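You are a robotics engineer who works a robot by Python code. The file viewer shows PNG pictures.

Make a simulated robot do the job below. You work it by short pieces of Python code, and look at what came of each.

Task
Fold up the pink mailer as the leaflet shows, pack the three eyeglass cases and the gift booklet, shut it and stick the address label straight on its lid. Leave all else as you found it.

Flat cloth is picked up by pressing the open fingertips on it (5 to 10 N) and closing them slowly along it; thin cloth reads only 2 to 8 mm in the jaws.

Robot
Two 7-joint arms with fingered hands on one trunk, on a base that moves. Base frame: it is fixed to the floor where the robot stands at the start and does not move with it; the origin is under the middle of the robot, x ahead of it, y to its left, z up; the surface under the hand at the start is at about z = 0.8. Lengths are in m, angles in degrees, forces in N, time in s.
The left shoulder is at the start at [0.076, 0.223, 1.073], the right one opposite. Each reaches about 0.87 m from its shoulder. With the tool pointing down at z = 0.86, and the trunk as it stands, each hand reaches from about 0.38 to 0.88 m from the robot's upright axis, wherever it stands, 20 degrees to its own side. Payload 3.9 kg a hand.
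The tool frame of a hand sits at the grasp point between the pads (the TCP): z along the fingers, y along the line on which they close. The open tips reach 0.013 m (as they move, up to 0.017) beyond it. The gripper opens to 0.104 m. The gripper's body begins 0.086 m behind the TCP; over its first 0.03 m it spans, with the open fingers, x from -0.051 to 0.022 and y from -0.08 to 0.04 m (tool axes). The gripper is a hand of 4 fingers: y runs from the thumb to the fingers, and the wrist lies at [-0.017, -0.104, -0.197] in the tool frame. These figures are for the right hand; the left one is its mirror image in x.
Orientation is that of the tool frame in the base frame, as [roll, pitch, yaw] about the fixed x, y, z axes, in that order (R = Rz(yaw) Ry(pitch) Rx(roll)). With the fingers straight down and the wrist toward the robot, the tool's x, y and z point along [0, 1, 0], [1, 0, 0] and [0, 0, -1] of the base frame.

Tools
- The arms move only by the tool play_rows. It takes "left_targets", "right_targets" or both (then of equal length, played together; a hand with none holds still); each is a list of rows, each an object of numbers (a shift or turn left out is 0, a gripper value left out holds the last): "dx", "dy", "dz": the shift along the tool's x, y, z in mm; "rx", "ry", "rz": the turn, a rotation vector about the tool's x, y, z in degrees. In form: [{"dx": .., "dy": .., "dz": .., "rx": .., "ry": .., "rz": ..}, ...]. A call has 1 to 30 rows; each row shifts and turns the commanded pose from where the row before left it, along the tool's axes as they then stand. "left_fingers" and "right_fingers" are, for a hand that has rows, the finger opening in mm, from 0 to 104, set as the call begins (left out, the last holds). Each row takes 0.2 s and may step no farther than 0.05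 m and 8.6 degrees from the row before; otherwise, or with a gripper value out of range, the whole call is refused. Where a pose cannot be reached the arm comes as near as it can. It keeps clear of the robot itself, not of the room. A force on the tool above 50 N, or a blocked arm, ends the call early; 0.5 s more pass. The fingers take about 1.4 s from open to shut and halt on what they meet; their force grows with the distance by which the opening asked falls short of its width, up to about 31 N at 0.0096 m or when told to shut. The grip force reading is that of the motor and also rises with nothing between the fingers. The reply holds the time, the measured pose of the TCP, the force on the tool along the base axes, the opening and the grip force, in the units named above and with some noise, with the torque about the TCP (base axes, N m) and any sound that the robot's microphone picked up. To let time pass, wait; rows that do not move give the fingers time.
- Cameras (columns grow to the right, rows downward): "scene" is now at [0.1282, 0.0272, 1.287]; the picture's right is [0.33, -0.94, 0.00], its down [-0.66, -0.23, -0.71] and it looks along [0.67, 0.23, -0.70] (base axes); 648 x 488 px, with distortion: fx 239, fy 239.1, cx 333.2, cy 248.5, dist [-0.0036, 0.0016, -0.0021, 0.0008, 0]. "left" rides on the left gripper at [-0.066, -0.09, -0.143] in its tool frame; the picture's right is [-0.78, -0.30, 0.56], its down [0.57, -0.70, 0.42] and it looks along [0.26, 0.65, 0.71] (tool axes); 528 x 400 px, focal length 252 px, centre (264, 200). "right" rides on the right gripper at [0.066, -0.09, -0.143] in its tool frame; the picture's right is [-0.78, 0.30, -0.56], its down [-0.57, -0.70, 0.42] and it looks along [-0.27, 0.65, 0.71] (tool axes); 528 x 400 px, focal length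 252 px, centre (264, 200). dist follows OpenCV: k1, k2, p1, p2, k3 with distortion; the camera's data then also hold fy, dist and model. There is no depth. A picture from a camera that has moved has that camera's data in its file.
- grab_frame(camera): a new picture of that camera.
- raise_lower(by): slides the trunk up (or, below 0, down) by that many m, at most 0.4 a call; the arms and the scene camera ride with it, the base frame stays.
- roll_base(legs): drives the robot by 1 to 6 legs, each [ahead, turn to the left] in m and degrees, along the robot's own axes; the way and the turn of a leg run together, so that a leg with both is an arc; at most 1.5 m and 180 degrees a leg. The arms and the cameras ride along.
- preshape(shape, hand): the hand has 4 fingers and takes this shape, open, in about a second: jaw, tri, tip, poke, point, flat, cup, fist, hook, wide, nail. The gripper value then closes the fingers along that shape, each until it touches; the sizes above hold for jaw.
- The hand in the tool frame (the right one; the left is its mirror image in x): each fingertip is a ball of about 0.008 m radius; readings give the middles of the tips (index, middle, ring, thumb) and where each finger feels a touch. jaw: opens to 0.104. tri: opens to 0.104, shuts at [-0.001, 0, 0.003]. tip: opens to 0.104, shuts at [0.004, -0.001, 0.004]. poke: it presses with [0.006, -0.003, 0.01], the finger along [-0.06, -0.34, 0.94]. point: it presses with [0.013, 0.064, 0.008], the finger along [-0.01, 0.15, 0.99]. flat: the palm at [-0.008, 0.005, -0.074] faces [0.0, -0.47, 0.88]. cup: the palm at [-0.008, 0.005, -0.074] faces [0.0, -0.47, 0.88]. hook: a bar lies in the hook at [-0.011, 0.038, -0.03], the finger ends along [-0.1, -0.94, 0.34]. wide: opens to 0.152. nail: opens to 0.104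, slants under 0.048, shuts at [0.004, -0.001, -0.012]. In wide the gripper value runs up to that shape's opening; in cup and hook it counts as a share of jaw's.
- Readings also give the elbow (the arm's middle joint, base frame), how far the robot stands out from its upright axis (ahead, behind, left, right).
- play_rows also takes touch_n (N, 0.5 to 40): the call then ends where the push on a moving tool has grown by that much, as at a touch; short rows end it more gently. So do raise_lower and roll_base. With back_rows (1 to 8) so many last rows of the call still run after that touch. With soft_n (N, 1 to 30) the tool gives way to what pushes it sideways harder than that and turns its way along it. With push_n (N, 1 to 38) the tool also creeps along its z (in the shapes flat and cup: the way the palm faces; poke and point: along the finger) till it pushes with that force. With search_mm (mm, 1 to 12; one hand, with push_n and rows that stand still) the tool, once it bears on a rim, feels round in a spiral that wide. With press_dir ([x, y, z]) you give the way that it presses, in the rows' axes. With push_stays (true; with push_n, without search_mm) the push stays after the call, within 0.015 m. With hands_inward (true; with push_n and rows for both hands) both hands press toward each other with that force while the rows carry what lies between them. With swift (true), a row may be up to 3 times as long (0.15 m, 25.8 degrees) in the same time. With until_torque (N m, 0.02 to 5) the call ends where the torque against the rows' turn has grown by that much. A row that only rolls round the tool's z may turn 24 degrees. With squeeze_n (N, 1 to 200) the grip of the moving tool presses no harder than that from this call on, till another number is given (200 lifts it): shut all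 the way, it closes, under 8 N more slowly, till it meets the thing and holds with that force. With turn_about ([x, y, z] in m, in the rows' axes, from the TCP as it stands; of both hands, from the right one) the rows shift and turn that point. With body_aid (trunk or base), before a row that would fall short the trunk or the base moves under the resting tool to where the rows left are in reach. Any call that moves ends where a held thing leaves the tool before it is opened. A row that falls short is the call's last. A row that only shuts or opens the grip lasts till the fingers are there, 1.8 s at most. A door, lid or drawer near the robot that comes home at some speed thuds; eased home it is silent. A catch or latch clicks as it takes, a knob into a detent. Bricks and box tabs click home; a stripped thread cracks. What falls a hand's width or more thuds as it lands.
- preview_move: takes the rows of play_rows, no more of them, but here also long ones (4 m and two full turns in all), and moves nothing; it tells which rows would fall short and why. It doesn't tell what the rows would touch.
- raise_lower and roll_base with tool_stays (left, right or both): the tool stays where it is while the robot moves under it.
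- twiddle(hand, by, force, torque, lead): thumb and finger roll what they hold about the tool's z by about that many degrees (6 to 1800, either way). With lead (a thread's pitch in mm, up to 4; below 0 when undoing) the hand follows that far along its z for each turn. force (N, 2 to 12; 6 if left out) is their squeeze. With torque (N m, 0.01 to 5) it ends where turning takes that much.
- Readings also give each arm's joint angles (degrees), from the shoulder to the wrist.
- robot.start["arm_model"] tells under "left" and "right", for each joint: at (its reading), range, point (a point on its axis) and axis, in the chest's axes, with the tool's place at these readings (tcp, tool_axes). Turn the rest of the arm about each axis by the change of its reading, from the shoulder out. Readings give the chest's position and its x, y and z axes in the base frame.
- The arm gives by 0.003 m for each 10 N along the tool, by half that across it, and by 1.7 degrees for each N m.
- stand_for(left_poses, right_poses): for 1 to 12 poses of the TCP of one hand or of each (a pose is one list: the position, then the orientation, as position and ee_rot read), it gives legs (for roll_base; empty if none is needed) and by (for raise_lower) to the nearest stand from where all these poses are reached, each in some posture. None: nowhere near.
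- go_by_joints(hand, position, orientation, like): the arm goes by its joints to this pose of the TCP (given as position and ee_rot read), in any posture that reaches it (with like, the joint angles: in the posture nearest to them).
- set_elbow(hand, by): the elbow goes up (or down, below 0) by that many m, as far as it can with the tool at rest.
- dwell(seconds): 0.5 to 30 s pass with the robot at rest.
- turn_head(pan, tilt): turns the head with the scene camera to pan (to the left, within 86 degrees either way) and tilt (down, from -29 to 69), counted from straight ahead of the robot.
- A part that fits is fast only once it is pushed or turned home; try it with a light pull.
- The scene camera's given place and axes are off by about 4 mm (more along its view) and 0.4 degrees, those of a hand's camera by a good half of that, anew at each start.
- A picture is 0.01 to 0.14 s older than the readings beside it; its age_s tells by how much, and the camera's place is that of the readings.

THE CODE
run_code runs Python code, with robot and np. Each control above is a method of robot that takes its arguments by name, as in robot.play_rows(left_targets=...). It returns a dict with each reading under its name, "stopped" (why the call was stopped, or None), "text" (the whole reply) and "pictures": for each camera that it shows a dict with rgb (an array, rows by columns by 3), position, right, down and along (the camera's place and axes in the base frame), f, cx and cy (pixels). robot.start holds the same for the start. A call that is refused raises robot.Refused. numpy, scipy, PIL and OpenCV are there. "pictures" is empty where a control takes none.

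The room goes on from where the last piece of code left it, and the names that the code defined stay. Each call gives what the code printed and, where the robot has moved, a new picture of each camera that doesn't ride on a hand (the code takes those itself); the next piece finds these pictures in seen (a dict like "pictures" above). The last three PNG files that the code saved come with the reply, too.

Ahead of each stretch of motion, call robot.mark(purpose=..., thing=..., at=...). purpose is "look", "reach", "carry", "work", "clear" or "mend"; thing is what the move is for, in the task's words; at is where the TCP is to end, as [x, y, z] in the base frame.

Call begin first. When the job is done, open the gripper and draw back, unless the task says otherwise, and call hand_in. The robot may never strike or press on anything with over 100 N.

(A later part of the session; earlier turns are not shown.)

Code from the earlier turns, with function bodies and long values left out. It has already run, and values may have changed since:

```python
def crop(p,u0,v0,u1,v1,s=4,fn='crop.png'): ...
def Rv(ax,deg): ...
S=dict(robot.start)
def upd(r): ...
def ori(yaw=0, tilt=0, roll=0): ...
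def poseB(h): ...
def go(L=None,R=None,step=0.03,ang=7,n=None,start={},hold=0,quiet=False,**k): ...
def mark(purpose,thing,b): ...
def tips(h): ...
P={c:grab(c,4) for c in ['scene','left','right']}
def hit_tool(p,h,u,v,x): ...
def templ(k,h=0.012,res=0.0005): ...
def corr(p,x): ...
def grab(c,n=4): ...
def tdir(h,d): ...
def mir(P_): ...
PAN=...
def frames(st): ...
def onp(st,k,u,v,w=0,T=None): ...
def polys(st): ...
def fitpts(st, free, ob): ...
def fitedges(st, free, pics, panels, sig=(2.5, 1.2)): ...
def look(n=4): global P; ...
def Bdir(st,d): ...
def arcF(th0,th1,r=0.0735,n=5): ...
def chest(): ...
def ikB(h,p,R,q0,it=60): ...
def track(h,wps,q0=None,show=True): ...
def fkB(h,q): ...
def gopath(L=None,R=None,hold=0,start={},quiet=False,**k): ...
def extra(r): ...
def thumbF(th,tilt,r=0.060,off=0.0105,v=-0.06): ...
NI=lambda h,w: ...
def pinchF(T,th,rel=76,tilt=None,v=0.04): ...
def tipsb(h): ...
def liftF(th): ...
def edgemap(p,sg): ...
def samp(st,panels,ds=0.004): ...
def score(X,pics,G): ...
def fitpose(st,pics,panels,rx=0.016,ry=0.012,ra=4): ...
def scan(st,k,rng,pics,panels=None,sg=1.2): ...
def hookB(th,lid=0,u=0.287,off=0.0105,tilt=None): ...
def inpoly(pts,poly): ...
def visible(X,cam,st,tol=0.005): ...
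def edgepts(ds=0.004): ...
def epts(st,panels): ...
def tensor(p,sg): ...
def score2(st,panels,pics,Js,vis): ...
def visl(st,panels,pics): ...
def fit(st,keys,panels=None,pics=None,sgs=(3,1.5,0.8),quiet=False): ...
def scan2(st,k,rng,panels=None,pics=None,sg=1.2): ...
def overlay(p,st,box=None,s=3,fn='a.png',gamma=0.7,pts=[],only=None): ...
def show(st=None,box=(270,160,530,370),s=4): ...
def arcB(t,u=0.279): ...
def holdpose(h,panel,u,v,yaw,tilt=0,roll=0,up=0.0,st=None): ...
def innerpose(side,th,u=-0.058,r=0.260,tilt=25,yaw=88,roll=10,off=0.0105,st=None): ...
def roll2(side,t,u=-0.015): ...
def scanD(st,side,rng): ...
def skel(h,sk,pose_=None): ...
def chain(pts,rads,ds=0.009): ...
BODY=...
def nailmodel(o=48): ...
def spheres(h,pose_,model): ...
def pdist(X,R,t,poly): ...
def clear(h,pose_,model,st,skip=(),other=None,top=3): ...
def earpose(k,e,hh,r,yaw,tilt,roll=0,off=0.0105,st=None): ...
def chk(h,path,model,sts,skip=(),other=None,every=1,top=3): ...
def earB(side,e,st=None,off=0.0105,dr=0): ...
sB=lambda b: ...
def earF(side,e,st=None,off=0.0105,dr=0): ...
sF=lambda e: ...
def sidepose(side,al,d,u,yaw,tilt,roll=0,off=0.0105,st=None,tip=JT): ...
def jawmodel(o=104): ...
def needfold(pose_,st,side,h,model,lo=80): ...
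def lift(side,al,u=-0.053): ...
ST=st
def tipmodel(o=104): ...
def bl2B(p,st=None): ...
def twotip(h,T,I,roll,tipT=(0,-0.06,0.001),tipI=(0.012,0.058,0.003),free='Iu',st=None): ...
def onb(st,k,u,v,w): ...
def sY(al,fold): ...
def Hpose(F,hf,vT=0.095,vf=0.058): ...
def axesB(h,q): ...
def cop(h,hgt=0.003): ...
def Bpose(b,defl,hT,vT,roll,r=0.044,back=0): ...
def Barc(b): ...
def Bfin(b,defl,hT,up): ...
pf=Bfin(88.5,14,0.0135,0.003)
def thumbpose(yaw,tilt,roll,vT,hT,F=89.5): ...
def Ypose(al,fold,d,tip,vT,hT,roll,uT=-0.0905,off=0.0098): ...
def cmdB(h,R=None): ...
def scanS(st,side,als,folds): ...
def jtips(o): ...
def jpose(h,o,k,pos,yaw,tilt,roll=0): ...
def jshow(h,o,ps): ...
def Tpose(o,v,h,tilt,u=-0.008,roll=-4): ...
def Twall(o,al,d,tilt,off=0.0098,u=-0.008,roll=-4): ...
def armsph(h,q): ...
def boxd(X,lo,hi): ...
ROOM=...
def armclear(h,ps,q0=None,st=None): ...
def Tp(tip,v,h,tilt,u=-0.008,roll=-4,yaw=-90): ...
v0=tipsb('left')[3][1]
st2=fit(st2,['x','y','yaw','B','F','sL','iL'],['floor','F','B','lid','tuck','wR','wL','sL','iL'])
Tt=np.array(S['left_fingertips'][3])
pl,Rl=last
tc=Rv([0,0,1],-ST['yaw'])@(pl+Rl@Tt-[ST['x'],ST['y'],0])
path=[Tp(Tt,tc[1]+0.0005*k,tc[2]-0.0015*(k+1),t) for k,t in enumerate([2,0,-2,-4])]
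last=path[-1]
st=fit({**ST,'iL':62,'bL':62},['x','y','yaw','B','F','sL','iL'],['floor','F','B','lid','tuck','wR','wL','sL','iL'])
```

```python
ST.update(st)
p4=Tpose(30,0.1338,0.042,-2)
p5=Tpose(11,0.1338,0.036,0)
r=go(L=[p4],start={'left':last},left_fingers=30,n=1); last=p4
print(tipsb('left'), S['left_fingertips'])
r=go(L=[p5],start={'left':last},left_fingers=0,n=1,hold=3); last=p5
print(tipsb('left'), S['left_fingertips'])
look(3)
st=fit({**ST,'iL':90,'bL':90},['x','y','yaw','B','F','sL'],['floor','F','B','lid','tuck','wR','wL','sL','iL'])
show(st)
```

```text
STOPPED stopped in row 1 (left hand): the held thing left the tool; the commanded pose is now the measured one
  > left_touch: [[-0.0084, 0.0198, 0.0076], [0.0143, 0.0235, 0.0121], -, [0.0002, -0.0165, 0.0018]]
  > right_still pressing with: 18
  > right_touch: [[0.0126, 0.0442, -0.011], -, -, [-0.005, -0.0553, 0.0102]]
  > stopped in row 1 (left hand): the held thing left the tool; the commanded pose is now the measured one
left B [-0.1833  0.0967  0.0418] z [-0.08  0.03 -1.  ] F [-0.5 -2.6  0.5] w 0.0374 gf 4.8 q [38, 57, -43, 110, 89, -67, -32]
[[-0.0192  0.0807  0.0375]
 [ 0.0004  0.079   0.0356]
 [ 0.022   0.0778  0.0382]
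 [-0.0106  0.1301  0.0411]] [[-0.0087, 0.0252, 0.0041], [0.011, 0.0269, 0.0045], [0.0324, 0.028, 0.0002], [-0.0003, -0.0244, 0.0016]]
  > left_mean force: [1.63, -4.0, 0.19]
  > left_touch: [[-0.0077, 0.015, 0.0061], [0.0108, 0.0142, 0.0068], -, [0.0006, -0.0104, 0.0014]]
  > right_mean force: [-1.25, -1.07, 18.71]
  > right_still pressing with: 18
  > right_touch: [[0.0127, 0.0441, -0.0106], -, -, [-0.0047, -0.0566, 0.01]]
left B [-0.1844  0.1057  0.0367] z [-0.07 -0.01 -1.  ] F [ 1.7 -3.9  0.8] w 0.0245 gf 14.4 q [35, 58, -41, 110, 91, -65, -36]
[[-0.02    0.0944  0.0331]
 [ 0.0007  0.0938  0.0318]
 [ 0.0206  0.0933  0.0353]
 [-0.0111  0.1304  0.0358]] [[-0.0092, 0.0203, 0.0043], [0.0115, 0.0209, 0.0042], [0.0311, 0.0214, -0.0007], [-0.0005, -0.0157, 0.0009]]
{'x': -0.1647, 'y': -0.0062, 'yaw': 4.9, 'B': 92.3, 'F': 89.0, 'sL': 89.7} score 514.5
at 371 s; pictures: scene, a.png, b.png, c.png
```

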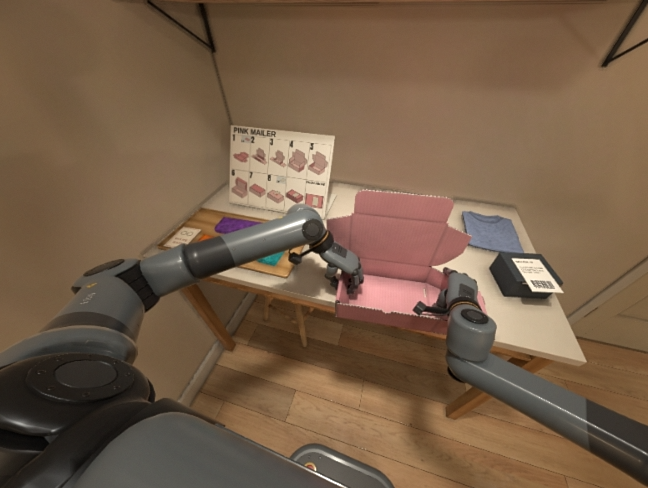

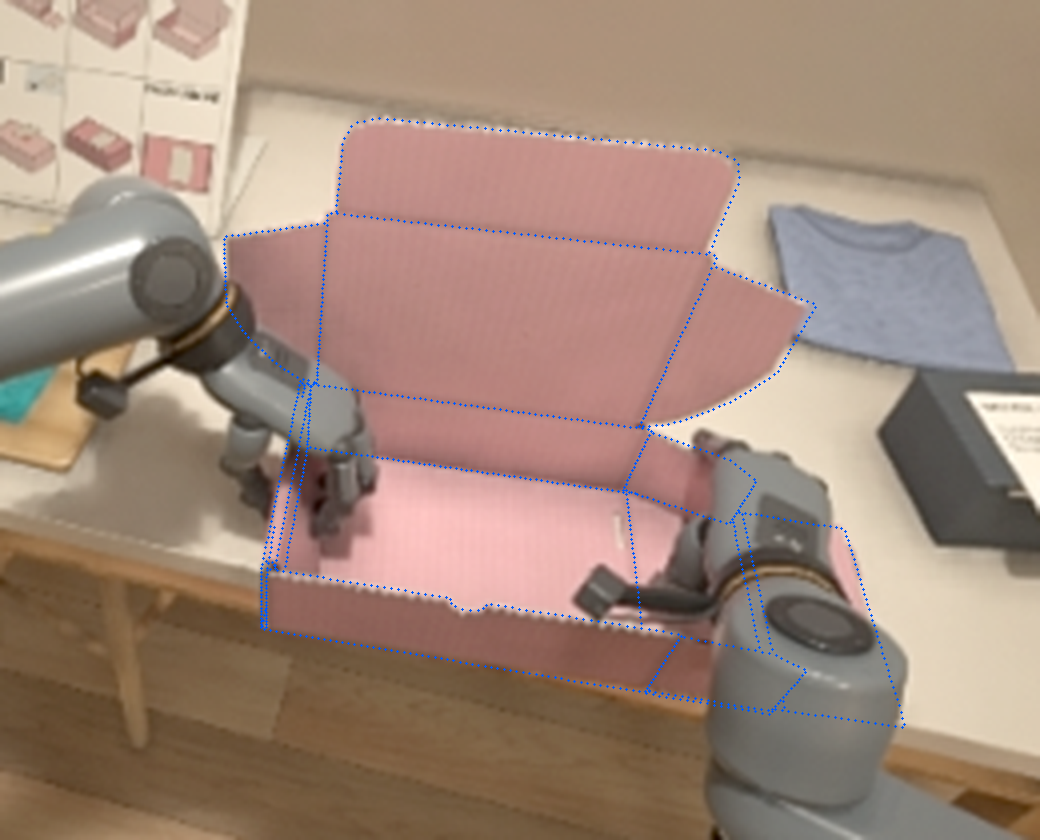

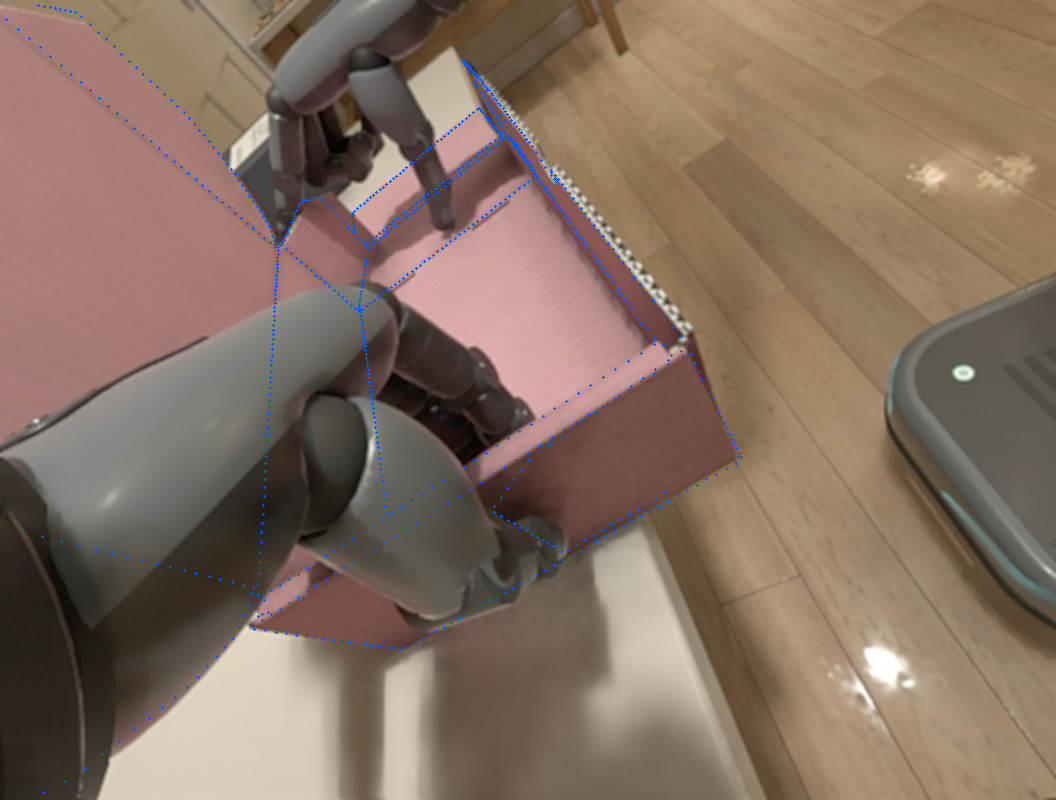

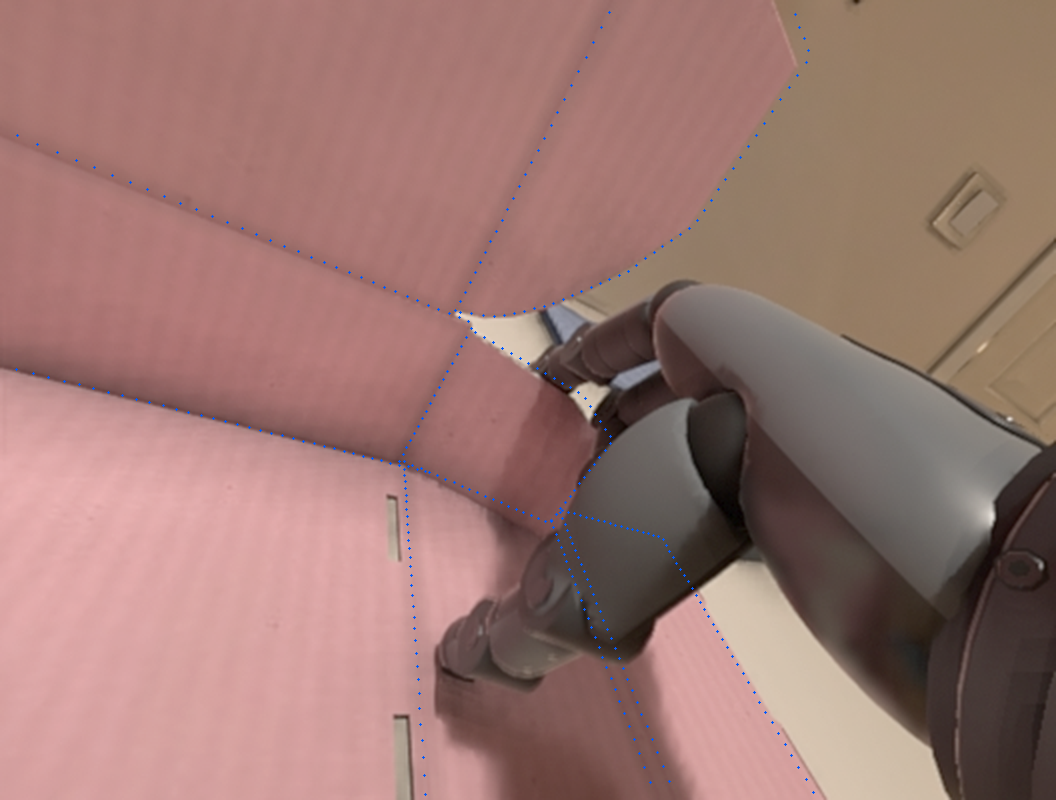

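```python
ST.update(st); 
s3={**ST,'bL':85,'iL':80}
for h in (0.036,0.026,0.02,0.015):
    for o in (30,12):
        ps=Tpose(o,0.1335,h,0)
        print(h,o,clear('left',ps,jawmodel(o),s3,top=6))
crop(P['scene'],325,240,405,325,12,'c.png')
```

```text
0.036 30 [('thumb-sL', 1), ('ttip-sL', 1), ('thumb-eFL', 1), ('ttip-eFL', 1), ('thumb-bL', 5), ('mtip-iL', 7)]
0.036 12 [('rtip-iL', -9), ('itip-iL', -9), ('mtip-iL', -9), ('middle-iL', -5), ('index-iL', -5), ('ring-iL', -5)]
0.026 30 [('thumb-sL', 1), ('ttip-sL', 1), ('thumb-eFL', 1), ('ttip-eFL', 1), ('thumb-bL', 3), ('mtip-iL', 4)]
0.026 12 [('middle-iL', -8), ('index-iL', -8), ('ring-iL', -7), ('rtip-iL', -7), ('itip-iL', -7), ('mtip-iL', -6)]
0.02 30 [('thumb-sL', 0), ('thumb-bL', 0), ('ttip-sL', 1), ('thumb-eFL', 1), ('ttip-eFL', 1), ('mtip-iL', 3)]
0.02 12 [('index-iL', -9), ('middle-iL', -9), ('ring-iL', -9), ('rtip-iL', -5), ('itip-iL', -5), ('mtip-iL', -5)]
0.015 30 [('thumb-bL', -3), ('thumb-sL', -3), ('ttip-sL', 1), ('mtip-floor', 1), ('mtip-iL', 1), ('thumb-eFL', 1)]
0.015 12 [('ring-iL', -9), ('index-iL', -8), ('middle-iL', -8), ('rtip-iL', -4), ('itip-iL', -4), ('mtip-iL', -3)]
at 371 s; pictures: c.png
```

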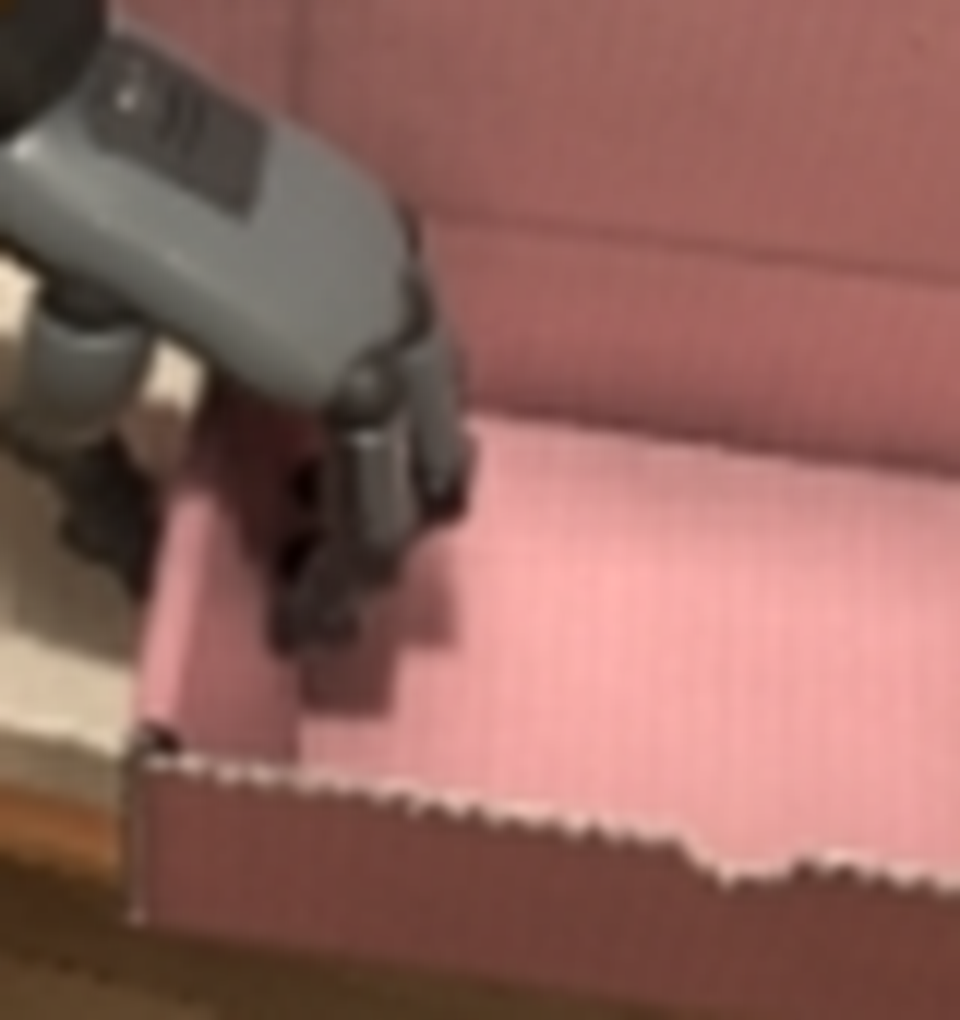

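```python
c=cmdB('left'); ev=Rv([0,0,1],ST['yaw'])@np.array([0,1,0.])
q1=(c[0]+np.array([0,0,-0.015])-0.002*ev,c[1])
mark('work','left side wall of the mailer: press the tabs into their slots',q1[0])
r=go(L=[q1],start={'left':c},left_fingers=32,n=2)
print(tipsb('left'), S['left_fingertips'])
c=q1 if not r['stopped'] else cmdB('left')
q2=(c[0]+0.005*ev,c[1])
r=go(L=[q2],start={'left':c},left_fingers=0,n=2,hold=6,squeeze_n=200); last=q2
print(tipsb('left'), S['left_fingertips'])
look(3)
st=fit({**ST,'iL':90,'bL':90},['x','y','yaw','B','F','sL'],['floor','F','B','lid','tuck','wR','wL','sL','iL'])
show(st);crop(P['scene'],325,240,405,325,12,'c.png')
```

```text
> left_touch: [[-0.0088, 0.0158, 0.0064], [0.0118, 0.0161, 0.0057], -, [-0.0002, -0.0115, 0.001]]
  > right_still pressing with: 18
  > right_touch: [[0.0121, 0.044, -0.0105], -, -, [-0.0058, -0.0563, 0.0097]]
left B [-0.1831  0.1044  0.0215] z [-0.07 -0.01 -1.  ] F [ 0.6 -0.9  2.2] w 0.0284 gf 0.0 q [34, 57, -42, 109, 89, -64, -36]
[[-0.0182  0.0904  0.0176]
 [ 0.0018  0.0889  0.0164]
 [ 0.0222  0.0904  0.0202]
 [-0.0084  0.1318  0.0205]] [[-0.009, 0.0213, 0.0046], [0.011, 0.0229, 0.0044], [0.0311, 0.0214, -0.0007], [0.0007, -0.02, 0.0009]]
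  > left_mean force: [0.15, -1.3, 0.3]
  > left_touch: [[-0.009, 0.0164, 0.0037], [0.0116, 0.0157, 0.0033], [0.0312, 0.0158, 0.0007], [0.0001, -0.0023, 0.0012]]
  > right_mean force: [-1.54, -0.65, 18.2]
  > right_still pressing with: 18
  > right_touch: [[0.0121, 0.0438, -0.0107], -, -, [-0.005, -0.0563, 0.0107]]
left B [-0.1854  0.1127  0.0205] z [-0.07 -0.01 -1.  ] F [-1.7  5.1  0.2] w 0.0232 gf 31.0 q [34, 57, -42, 109, 90, -65, -37]
[[-0.0195  0.1007  0.0179]
 [ 0.0008  0.0984  0.0168]
 [ 0.0207  0.099   0.019 ]
 [-0.0106  0.1292  0.0194]] [[-0.0089, 0.0195, 0.0033], [0.0115, 0.0219, 0.0029], [0.0311, 0.0214, -0.0007], [0.0001, -0.0089, 0.0011]]
{'x': -0.1631, 'y': -0.0095, 'yaw': 4.9, 'B': 92.3, 'F': 87.1, 'sL': 90.8} score 529.8
at 379 s; pictures: scene, a.png, b.png, c.png
```

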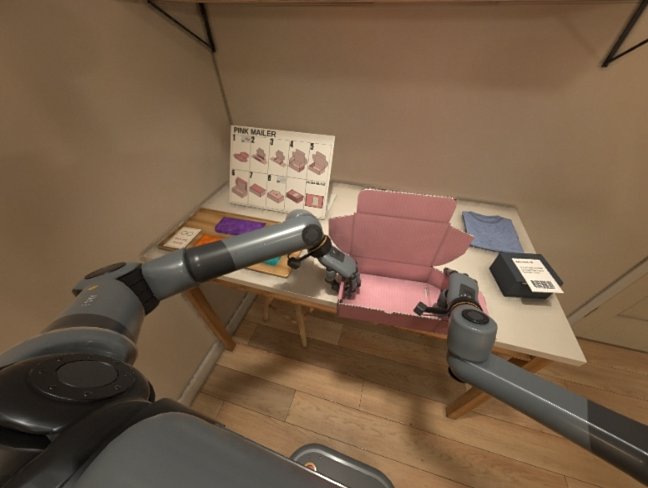

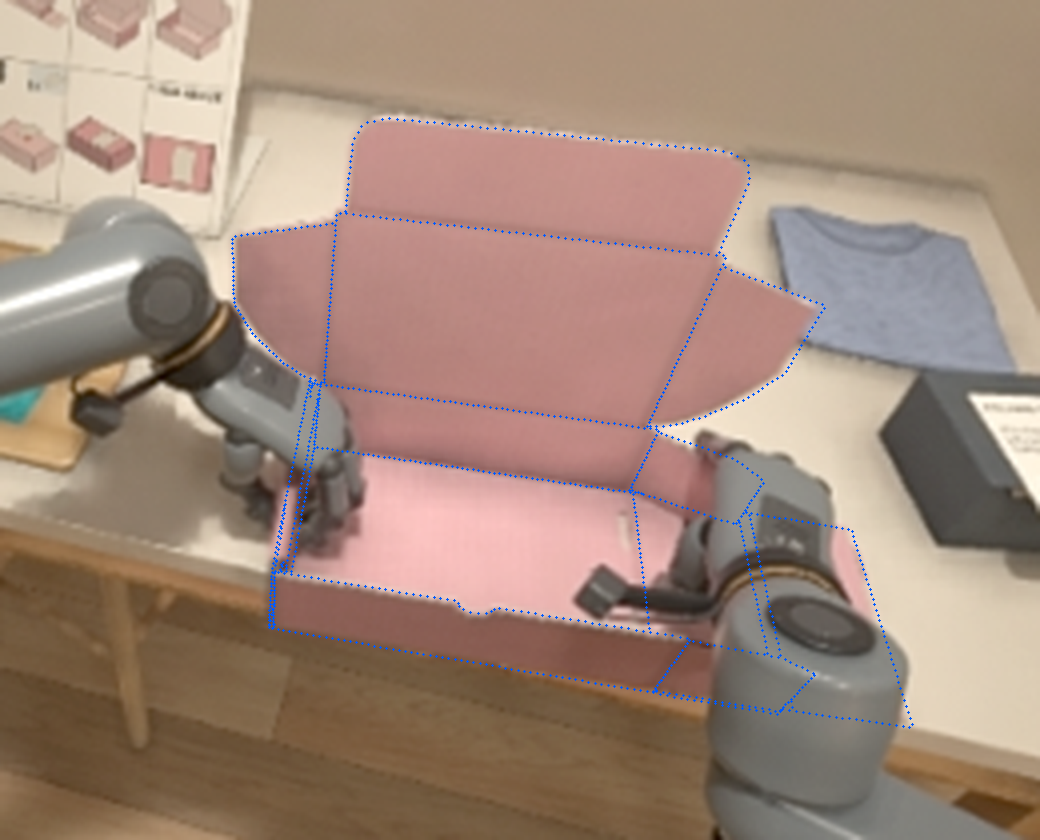

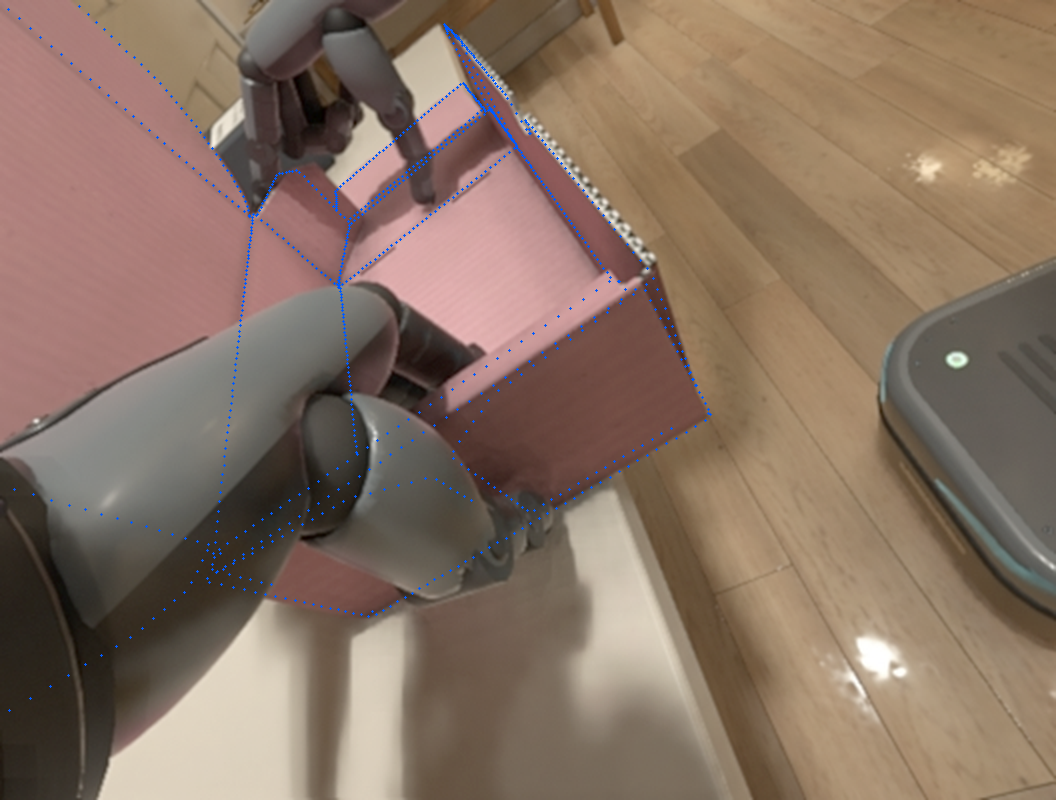

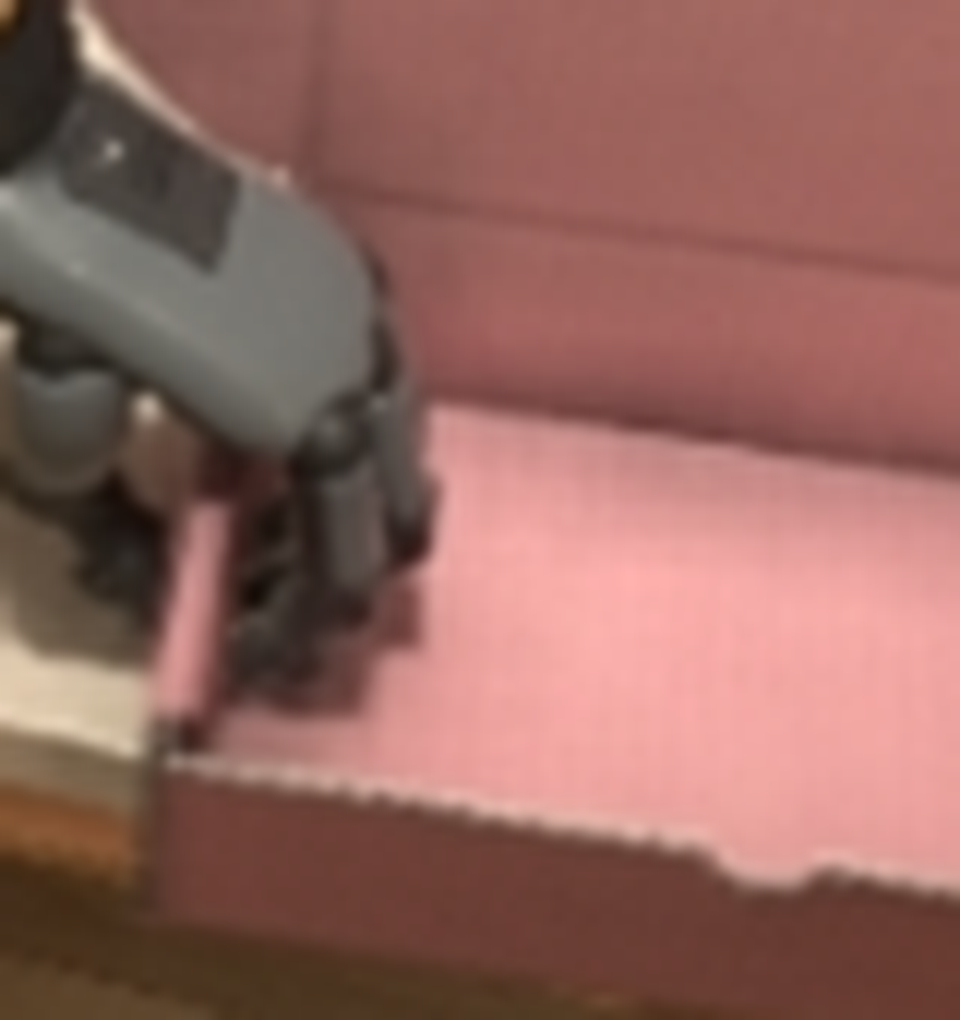

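```python
print(r['text']); print([k for k in robot.start.keys()])
ST.update(st)
crop(P['left'],200,100,380,240,6,'b.png')
crop(P['scene'],330,270,375,315,20,'c.png')
```

```text
t: 374.6
left_position: [0.4644, 0.1996, 0.8205]
left_ee_rot: [179.9, 4.2, 18.2]
left_force: [-2.8, 4.6, 0.2]
left_mean force: [0.15, -1.3, 0.3]
left_moment: [-0.05, 0.02, -0.04]
left_grip_width: 0.0232
left_gripper_force: 31.0
left_shape: jaw
left_fingertips: [[-0.0089, 0.0195, 0.0033], [0.0115, 0.0219, 0.0029], [0.0311, 0.0214, -0.0007], [0.0001, -0.0089, 0.0011]]
left_touch: [[-0.009, 0.0164, 0.0037], [0.0116, 0.0157, 0.0033], [0.0312, 0.0158, 0.0007], [0.0001, -0.0023, 0.0012]]
left_joint angles: [33.9, 57.4, -41.6, 109.0, 90.0, -64.6, -37.1]
left_elbow: [0.1429, 0.4538, 1.0357]
right_position: [0.5862, -0.0477, 0.838]
right_ee_rot: [152.7, -10.2, 91.2]
right_force: [-1.0, -1.7, 18.1]
right_mean force: [-1.54, -0.65, 18.2]
right_still pressing with: 18
right_moment: [0.01, 0.78, 0.0]
right_grip_width: 0.0892
right_gripper_force: 0.1
right_shape: nail
right_fingertips: [[0.0123, 0.0579, 0.0027], [-0.012, -0.0028, -0.0455], [-0.0296, -0.0062, -0.054], [0.0009, -0.0513, 0.0024]]
right_touch: [[0.0121, 0.0438, -0.0107], -, -, [-0.005, -0.0563, 0.0107]]
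right_joint angles: [34.0, 56.5, -70.3, 114.0, -17.8, -64.7, 108.8]
right_elbow: [0.2787, -0.4066, 1.0214]
left joints allow a turn about the tool's z of: [160.0, -130.0]
trunk travel left (down, up): [-0.608, 0.332]
robot x, y, heading: [-0.0157, -0.0136, 9.3]
stands out: [0.651, 0.243, 0.518, 0.499]
chest position: [-0.015, -0.014, 1.1554]
chest axes: [[0.9872, 0.1597, 0.0024], [-0.1597, 0.9872, -0.0009], [-0.0025, 0.0005, 1.0]]
head pan, tilt: [19.1, 44.6]
['stopped', 'text', 't', 'left_position', 'left_ee_rot', 'left_force', 'left_moment', 'left_grip_width', 'left_gripper_force', 'left_shape', 'left_fingertips', 'left_joint angles', 'left_elbow', 'right_position', 'right_ee_rot', 'right_force', 'right_moment', 'right_grip_width', 'right_gripper_force', 'right_shape', 'right_fingertips', 'right_joint angles', 'right_elbow', 'trunk travel left (down, up)', 'robot x, y, heading', 'stands out', 'chest position', 'chest axes', 'head pan, tilt', 'pictures', 'arm_model']
at 379 s; pictures: b.png, c.png
```

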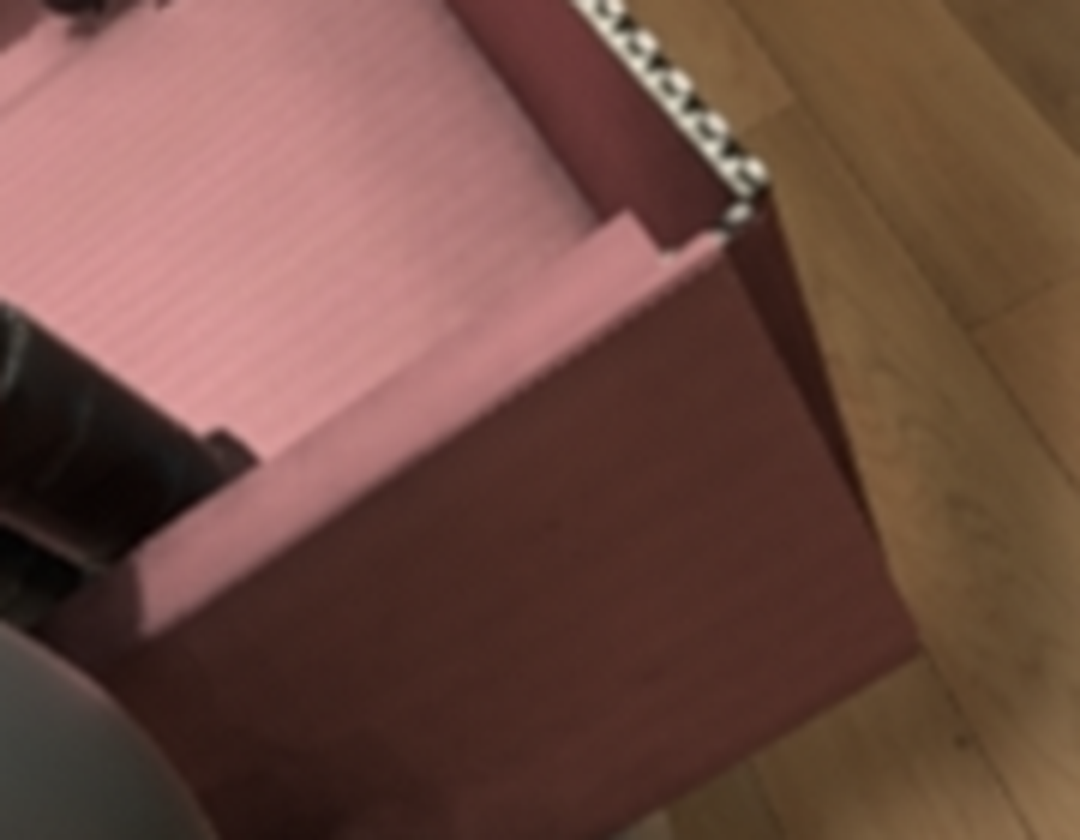

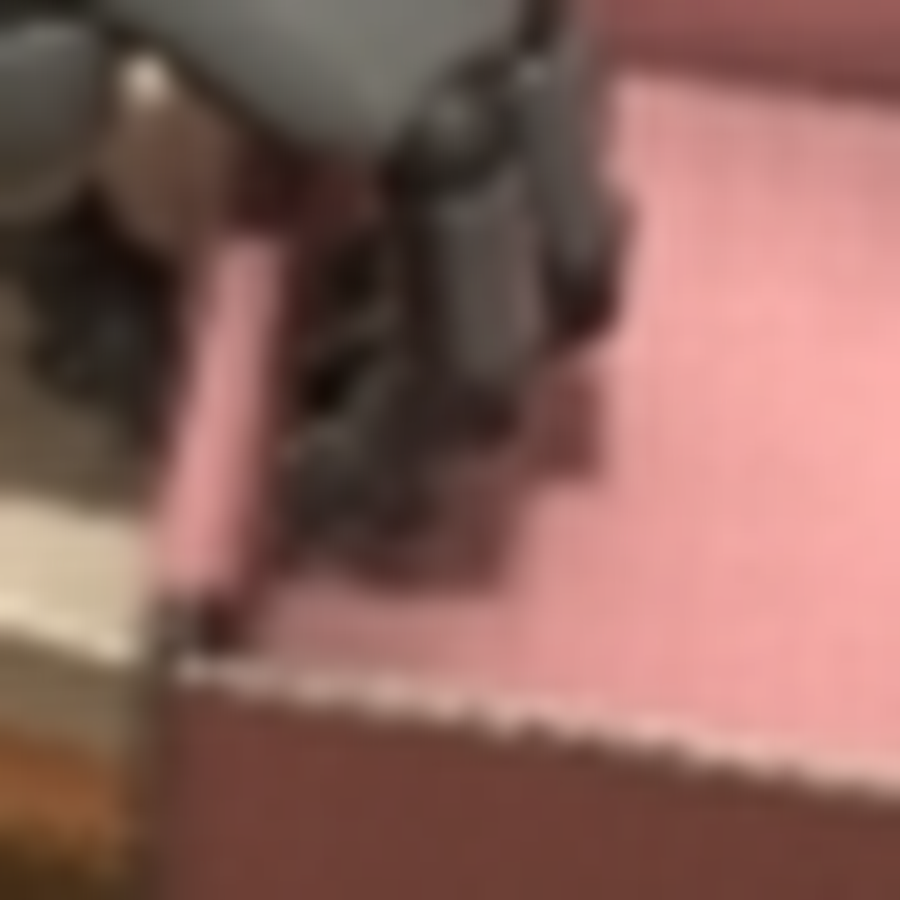

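```python
for i in range(2):
    r=upd(robot.dwell(seconds=0.8)); extra(r); print(S['left_fingertips'],S['left_grip_width'],S['left_gripper_force'])
```

```text
> left_mean force: [-1.97, 6.81, 0.14]
  > left_touch: [[-0.0073, 0.0102, 0.0015], [0.012, 0.0102, 0.002], [0.0314, 0.0098, -0.001], [0.0007, 0.001, 0.0005]]
  > right_mean force: [-0.32, -4.98, 18.91]
  > right_still pressing with: 18
  > right_touch: [[0.0124, 0.0439, -0.0116], -, -, [-0.005, -0.0552, 0.011]]
[[-0.0081, 0.015, 0.0023], [0.0109, 0.0167, 0.0025], [0.0309, 0.0161, -0.001], [0.0, -0.0053, 0.0012]] 0.0147 31.3
  > left_mean force: [-2.38, 6.78, 0.16]
  > left_touch: [[-0.0079, 0.0104, 0.0023], [0.0119, 0.0103, 0.0008], [0.0313, 0.0094, 0.0001], [-0.0004, 0.0001, 0.0005]]
  > right_mean force: [-0.45, -4.79, 18.77]
  > right_still pressing with: 18
  > right_touch: [[0.012, 0.0442, -0.0116], -, -, [-0.0051, -0.0552, 0.0098]]
[[-0.0081, 0.015, 0.0023], [0.0114, 0.0148, 0.0027], [0.0309, 0.0161, -0.001], [0.0, -0.0053, 0.0012]] 0.0149 31.3
at 383 s; pictures: scene
```

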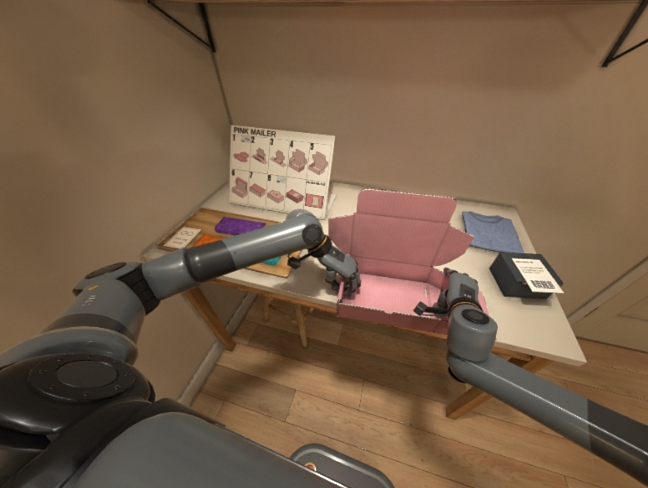

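```python
mark('clear','left side wall of the mailer',last[0])
c=cmdB('left')
q=(poseB('left')[0]+np.array([0,0,0.004])-0.004*ev,c[1])
r=go(L=[q],start={'left':c},left_fingers=44,n=1,hold=2); last=q
print(tipsb('left'), S['left_fingertips'])
look(3)
st=fit({**ST,'iL':90,'bL':90},['x','y','yaw','B','F','sL'],['floor','F','B','lid','tuck','wR','wL','sL','iL'])
show(st);crop(P['scene'],325,240,405,325,12,'c.png')
```

```text
> left_mean force: [-0.74, 1.32, -0.23]
  > right_mean force: [-0.63, -3.99, 18.55]
  > right_still pressing with: 18
  > right_touch: [[0.0117, 0.0436, -0.0105], -, -, [-0.005, -0.0552, 0.0094]]
  > heard: click, click
left B [-0.1848  0.1081  0.0253] z [-0.07 -0.01 -1.  ] F [0.4 0.6 1. ] w 0.0437 gf 0.0 q [34, 57, -42, 109, 90, -65, -36]
[[-0.0215  0.0882  0.022 ]
 [-0.0011  0.0877  0.0211]
 [ 0.0207  0.0878  0.0233]
 [-0.012   0.1512  0.0221]] [[-0.0097, 0.0309, 0.0041], [0.0107, 0.0314, 0.0035], [0.0323, 0.0314, -0.0003], [-0.0001, -0.0321, 0.0032]]
{'x': -0.1625, 'y': -0.0093, 'yaw': 5.1, 'B': 92.3, 'F': 87.3, 'sL': 89.9} score 530.5
at 388 s; pictures: scene, a.png, b.png, c.png
```

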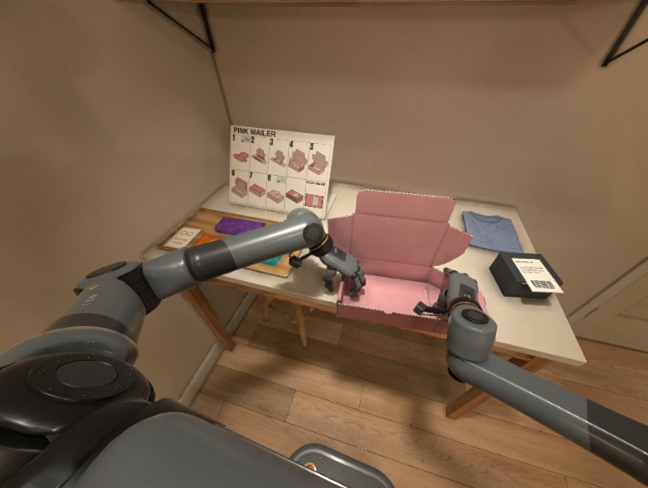

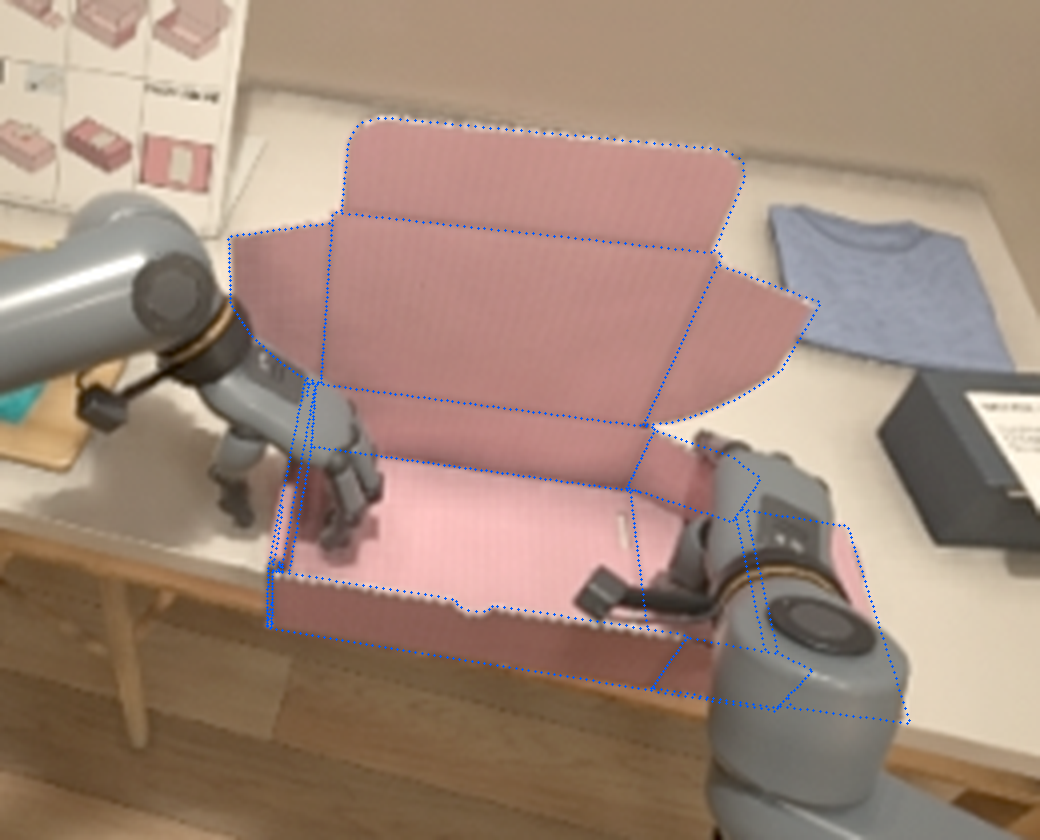

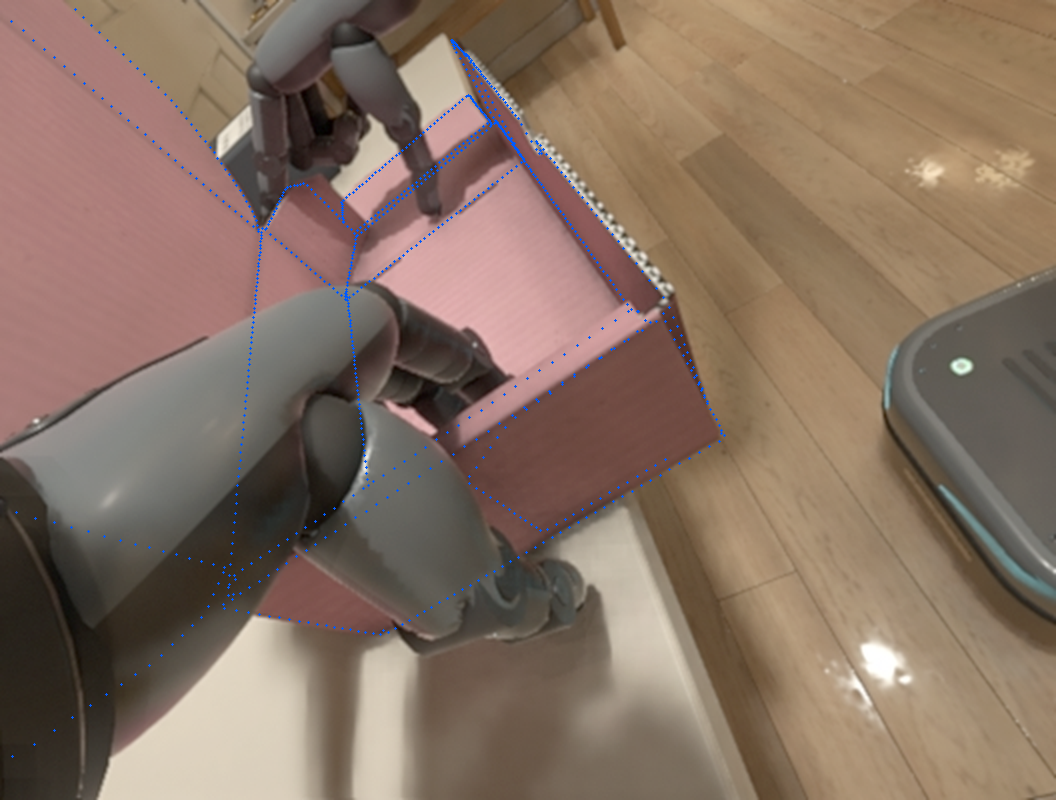

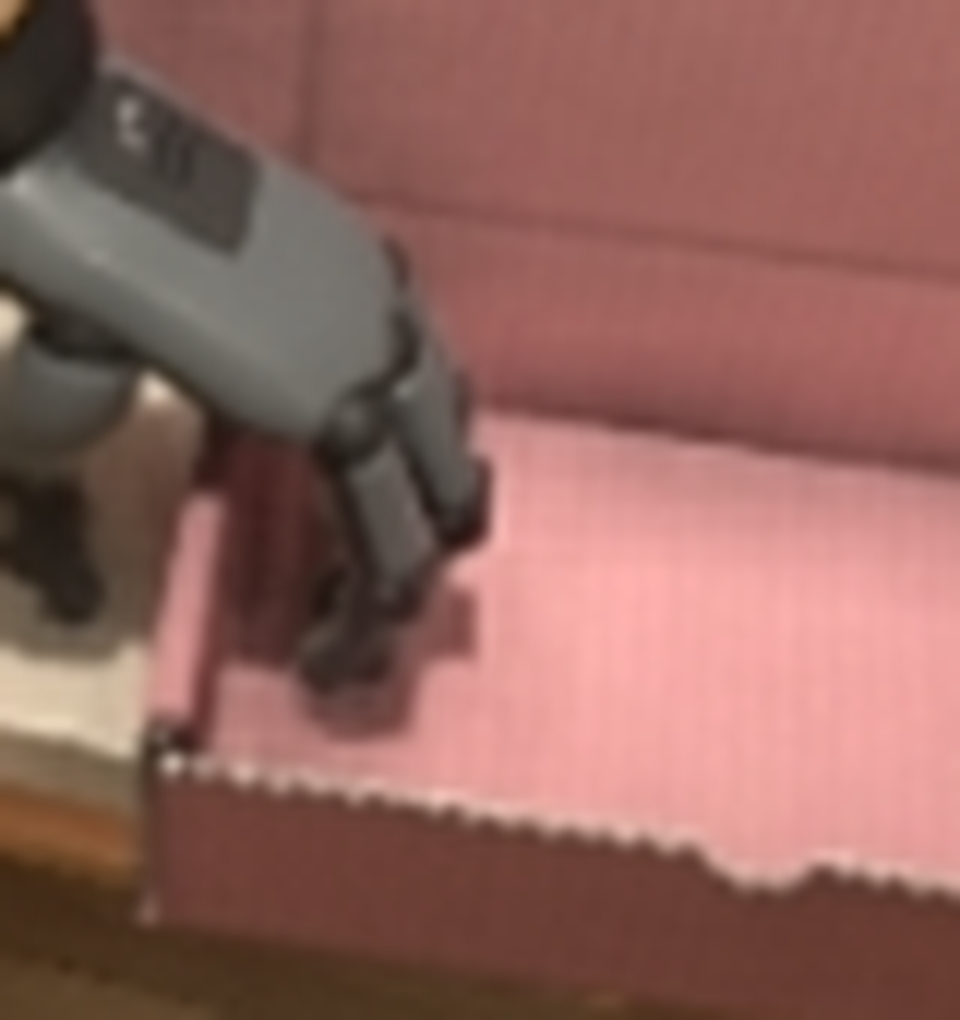

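```python
ST.update(st)
print({k:v for k,v in PAN.items() if k in ('eFR','eBR','sR','iR')})
print(BODY, ROOM)
print(pf, poseB('right'), tipsb('right'))
```

```text
{'eFR': ('F', (0, -0.1205), (-1, 0, 0), [(-0.083, -0.1205), (-0.083, -0.195), (-0.136, -0.195), (-0.148, -0.172), (-0.151, -0.1205)]), 'eBR': ('B', (0, -0.1205), (-1, 0, 0), [(0.083, -0.1205), (0.083, -0.195), (0.136, -0.195), (0.148, -0.172), (0.151, -0.1205)]), 'sR': ('floor', (0, -0.1235), (-1, 0, 0), [(-0.0805, -0.1235), (0.0805, -0.1235), (0.0805, -0.197), (-0.0805, -0.197)]), 'iR': ('bR', (0, -0.205), (-1, 0, 0), [(-0.0765, -0.205), (0.0765, -0.205), (0.0745, -0.275), (-0.0745, -0.275)])}
{'palm': [(np.float64(0.006), np.float64(0.0206), np.float64(-0.085), np.float64(0.014)), (np.float64(0.006), np.float64(0.004479999999999998), np.float64(-0.096), np.float64(0.0152)), (np.float64(0.006), np.float64(-0.011640000000000005), np.float64(-0.10700000000000001), np.float64(0.0164)), (np.float64(0.006), np.float64(-0.02776), np.float64(-0.11800000000000001), np.float64(0.0176)), (np.float64(0.006), np.float64(-0.04388000000000001), np.float64(-0.129), np.float64(0.0188)), (0.006, -0.06, -0.14, 0.02), (np.float64(-0.014), np.float64(0.0186), np.float64(-0.085), np.float64(0.014)), (np.float64(-0.014), np.float64(0.002879999999999997), np.float64(-0.096), np.float64(0.0152)), (np.float64(-0.014), np.float64(-0.012840000000000004), np.float64(-0.10700000000000001), np.float64(0.0164)), (np.float64(-0.014), np.float64(-0.028560000000000002), np.float64(-0.11800000000000001), np.float64(0.0176)), (np.float64(-0.014), np.float64(-0.04428000000000001), np.float64(-0.129), np.float64(0.0188)), (-0.014, -0.06, -0.14, 0.02), (np.float64(-0.034), np.float64(0.0166), np.float64(-0.085), np.float64(0.014)), (np.float64(-0.034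), np.float64(0.0012799999999999999), np.float64(-0.096), np.float64(0.0152)), (np.float64(-0.034), np.float64(-0.01404), np.float64(-0.10700000000000001), np.float64(0.0164)), (np.float64(-0.034), np.float64(-0.02936), np.float64(-0.11800000000000001), np.float64(0.0176)), (np.float64(-0.034), np.float64(-0.04468), np.float64(-0.129), np.float64(0.0188)), (-0.034, -0.06, -0.14, 0.02)], 'wrist': [(np.float64(-0.017), np.float64(-0.07), np.float64(-0.15), np.float64(0.036)), (np.float64(-0.017), np.float64(-0.087), np.float64(-0.1735), np.float64(0.041999999999999996)), (-0.017, -0.104, -0.197, 0.048)], 'cam': [(0.066, -0.097, -0.152, 0.023)]} {'table': ((-0.211, -0.47, -0.1), (0.42, 0.85, 0)), 'tray': ((-0.17, 0.285, 0), (0.08, 0.78, 0.03)), 'leaflet': ((0.13, 0.25, 0), (0.3, 0.7, 0.32)), 'disp': ((-0.09, -0.46, 0), (0.09, -0.31, 0.095))}
(array([-0.12100091, -0.15984827,  0.04203495]), array([[ 0.20365466,  0.84581422,  0.49307513],
       [ 0.96352015, -0.26247815,  0.05228894],
       [ 0.17364818,  0.46443894, -0.86841395]])) (array([-0.12237255, -0.15843616,  0.0377    ]), array([[ 0.19808374,  0.85461141,  0.48000227],
       [ 0.96498871, -0.25592591,  0.05743439],
       [ 0.1719291 ,  0.45181995, -0.87538512]])) [[ 0.0805 -0.1607  0.0635]
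 [-0.001  -0.1631  0.0742]
 [-0.0129 -0.1787  0.0771]
 [-0.0129 -0.1335  0.0135]]
at 388 s; pictures: none, as the robot has not moved
```

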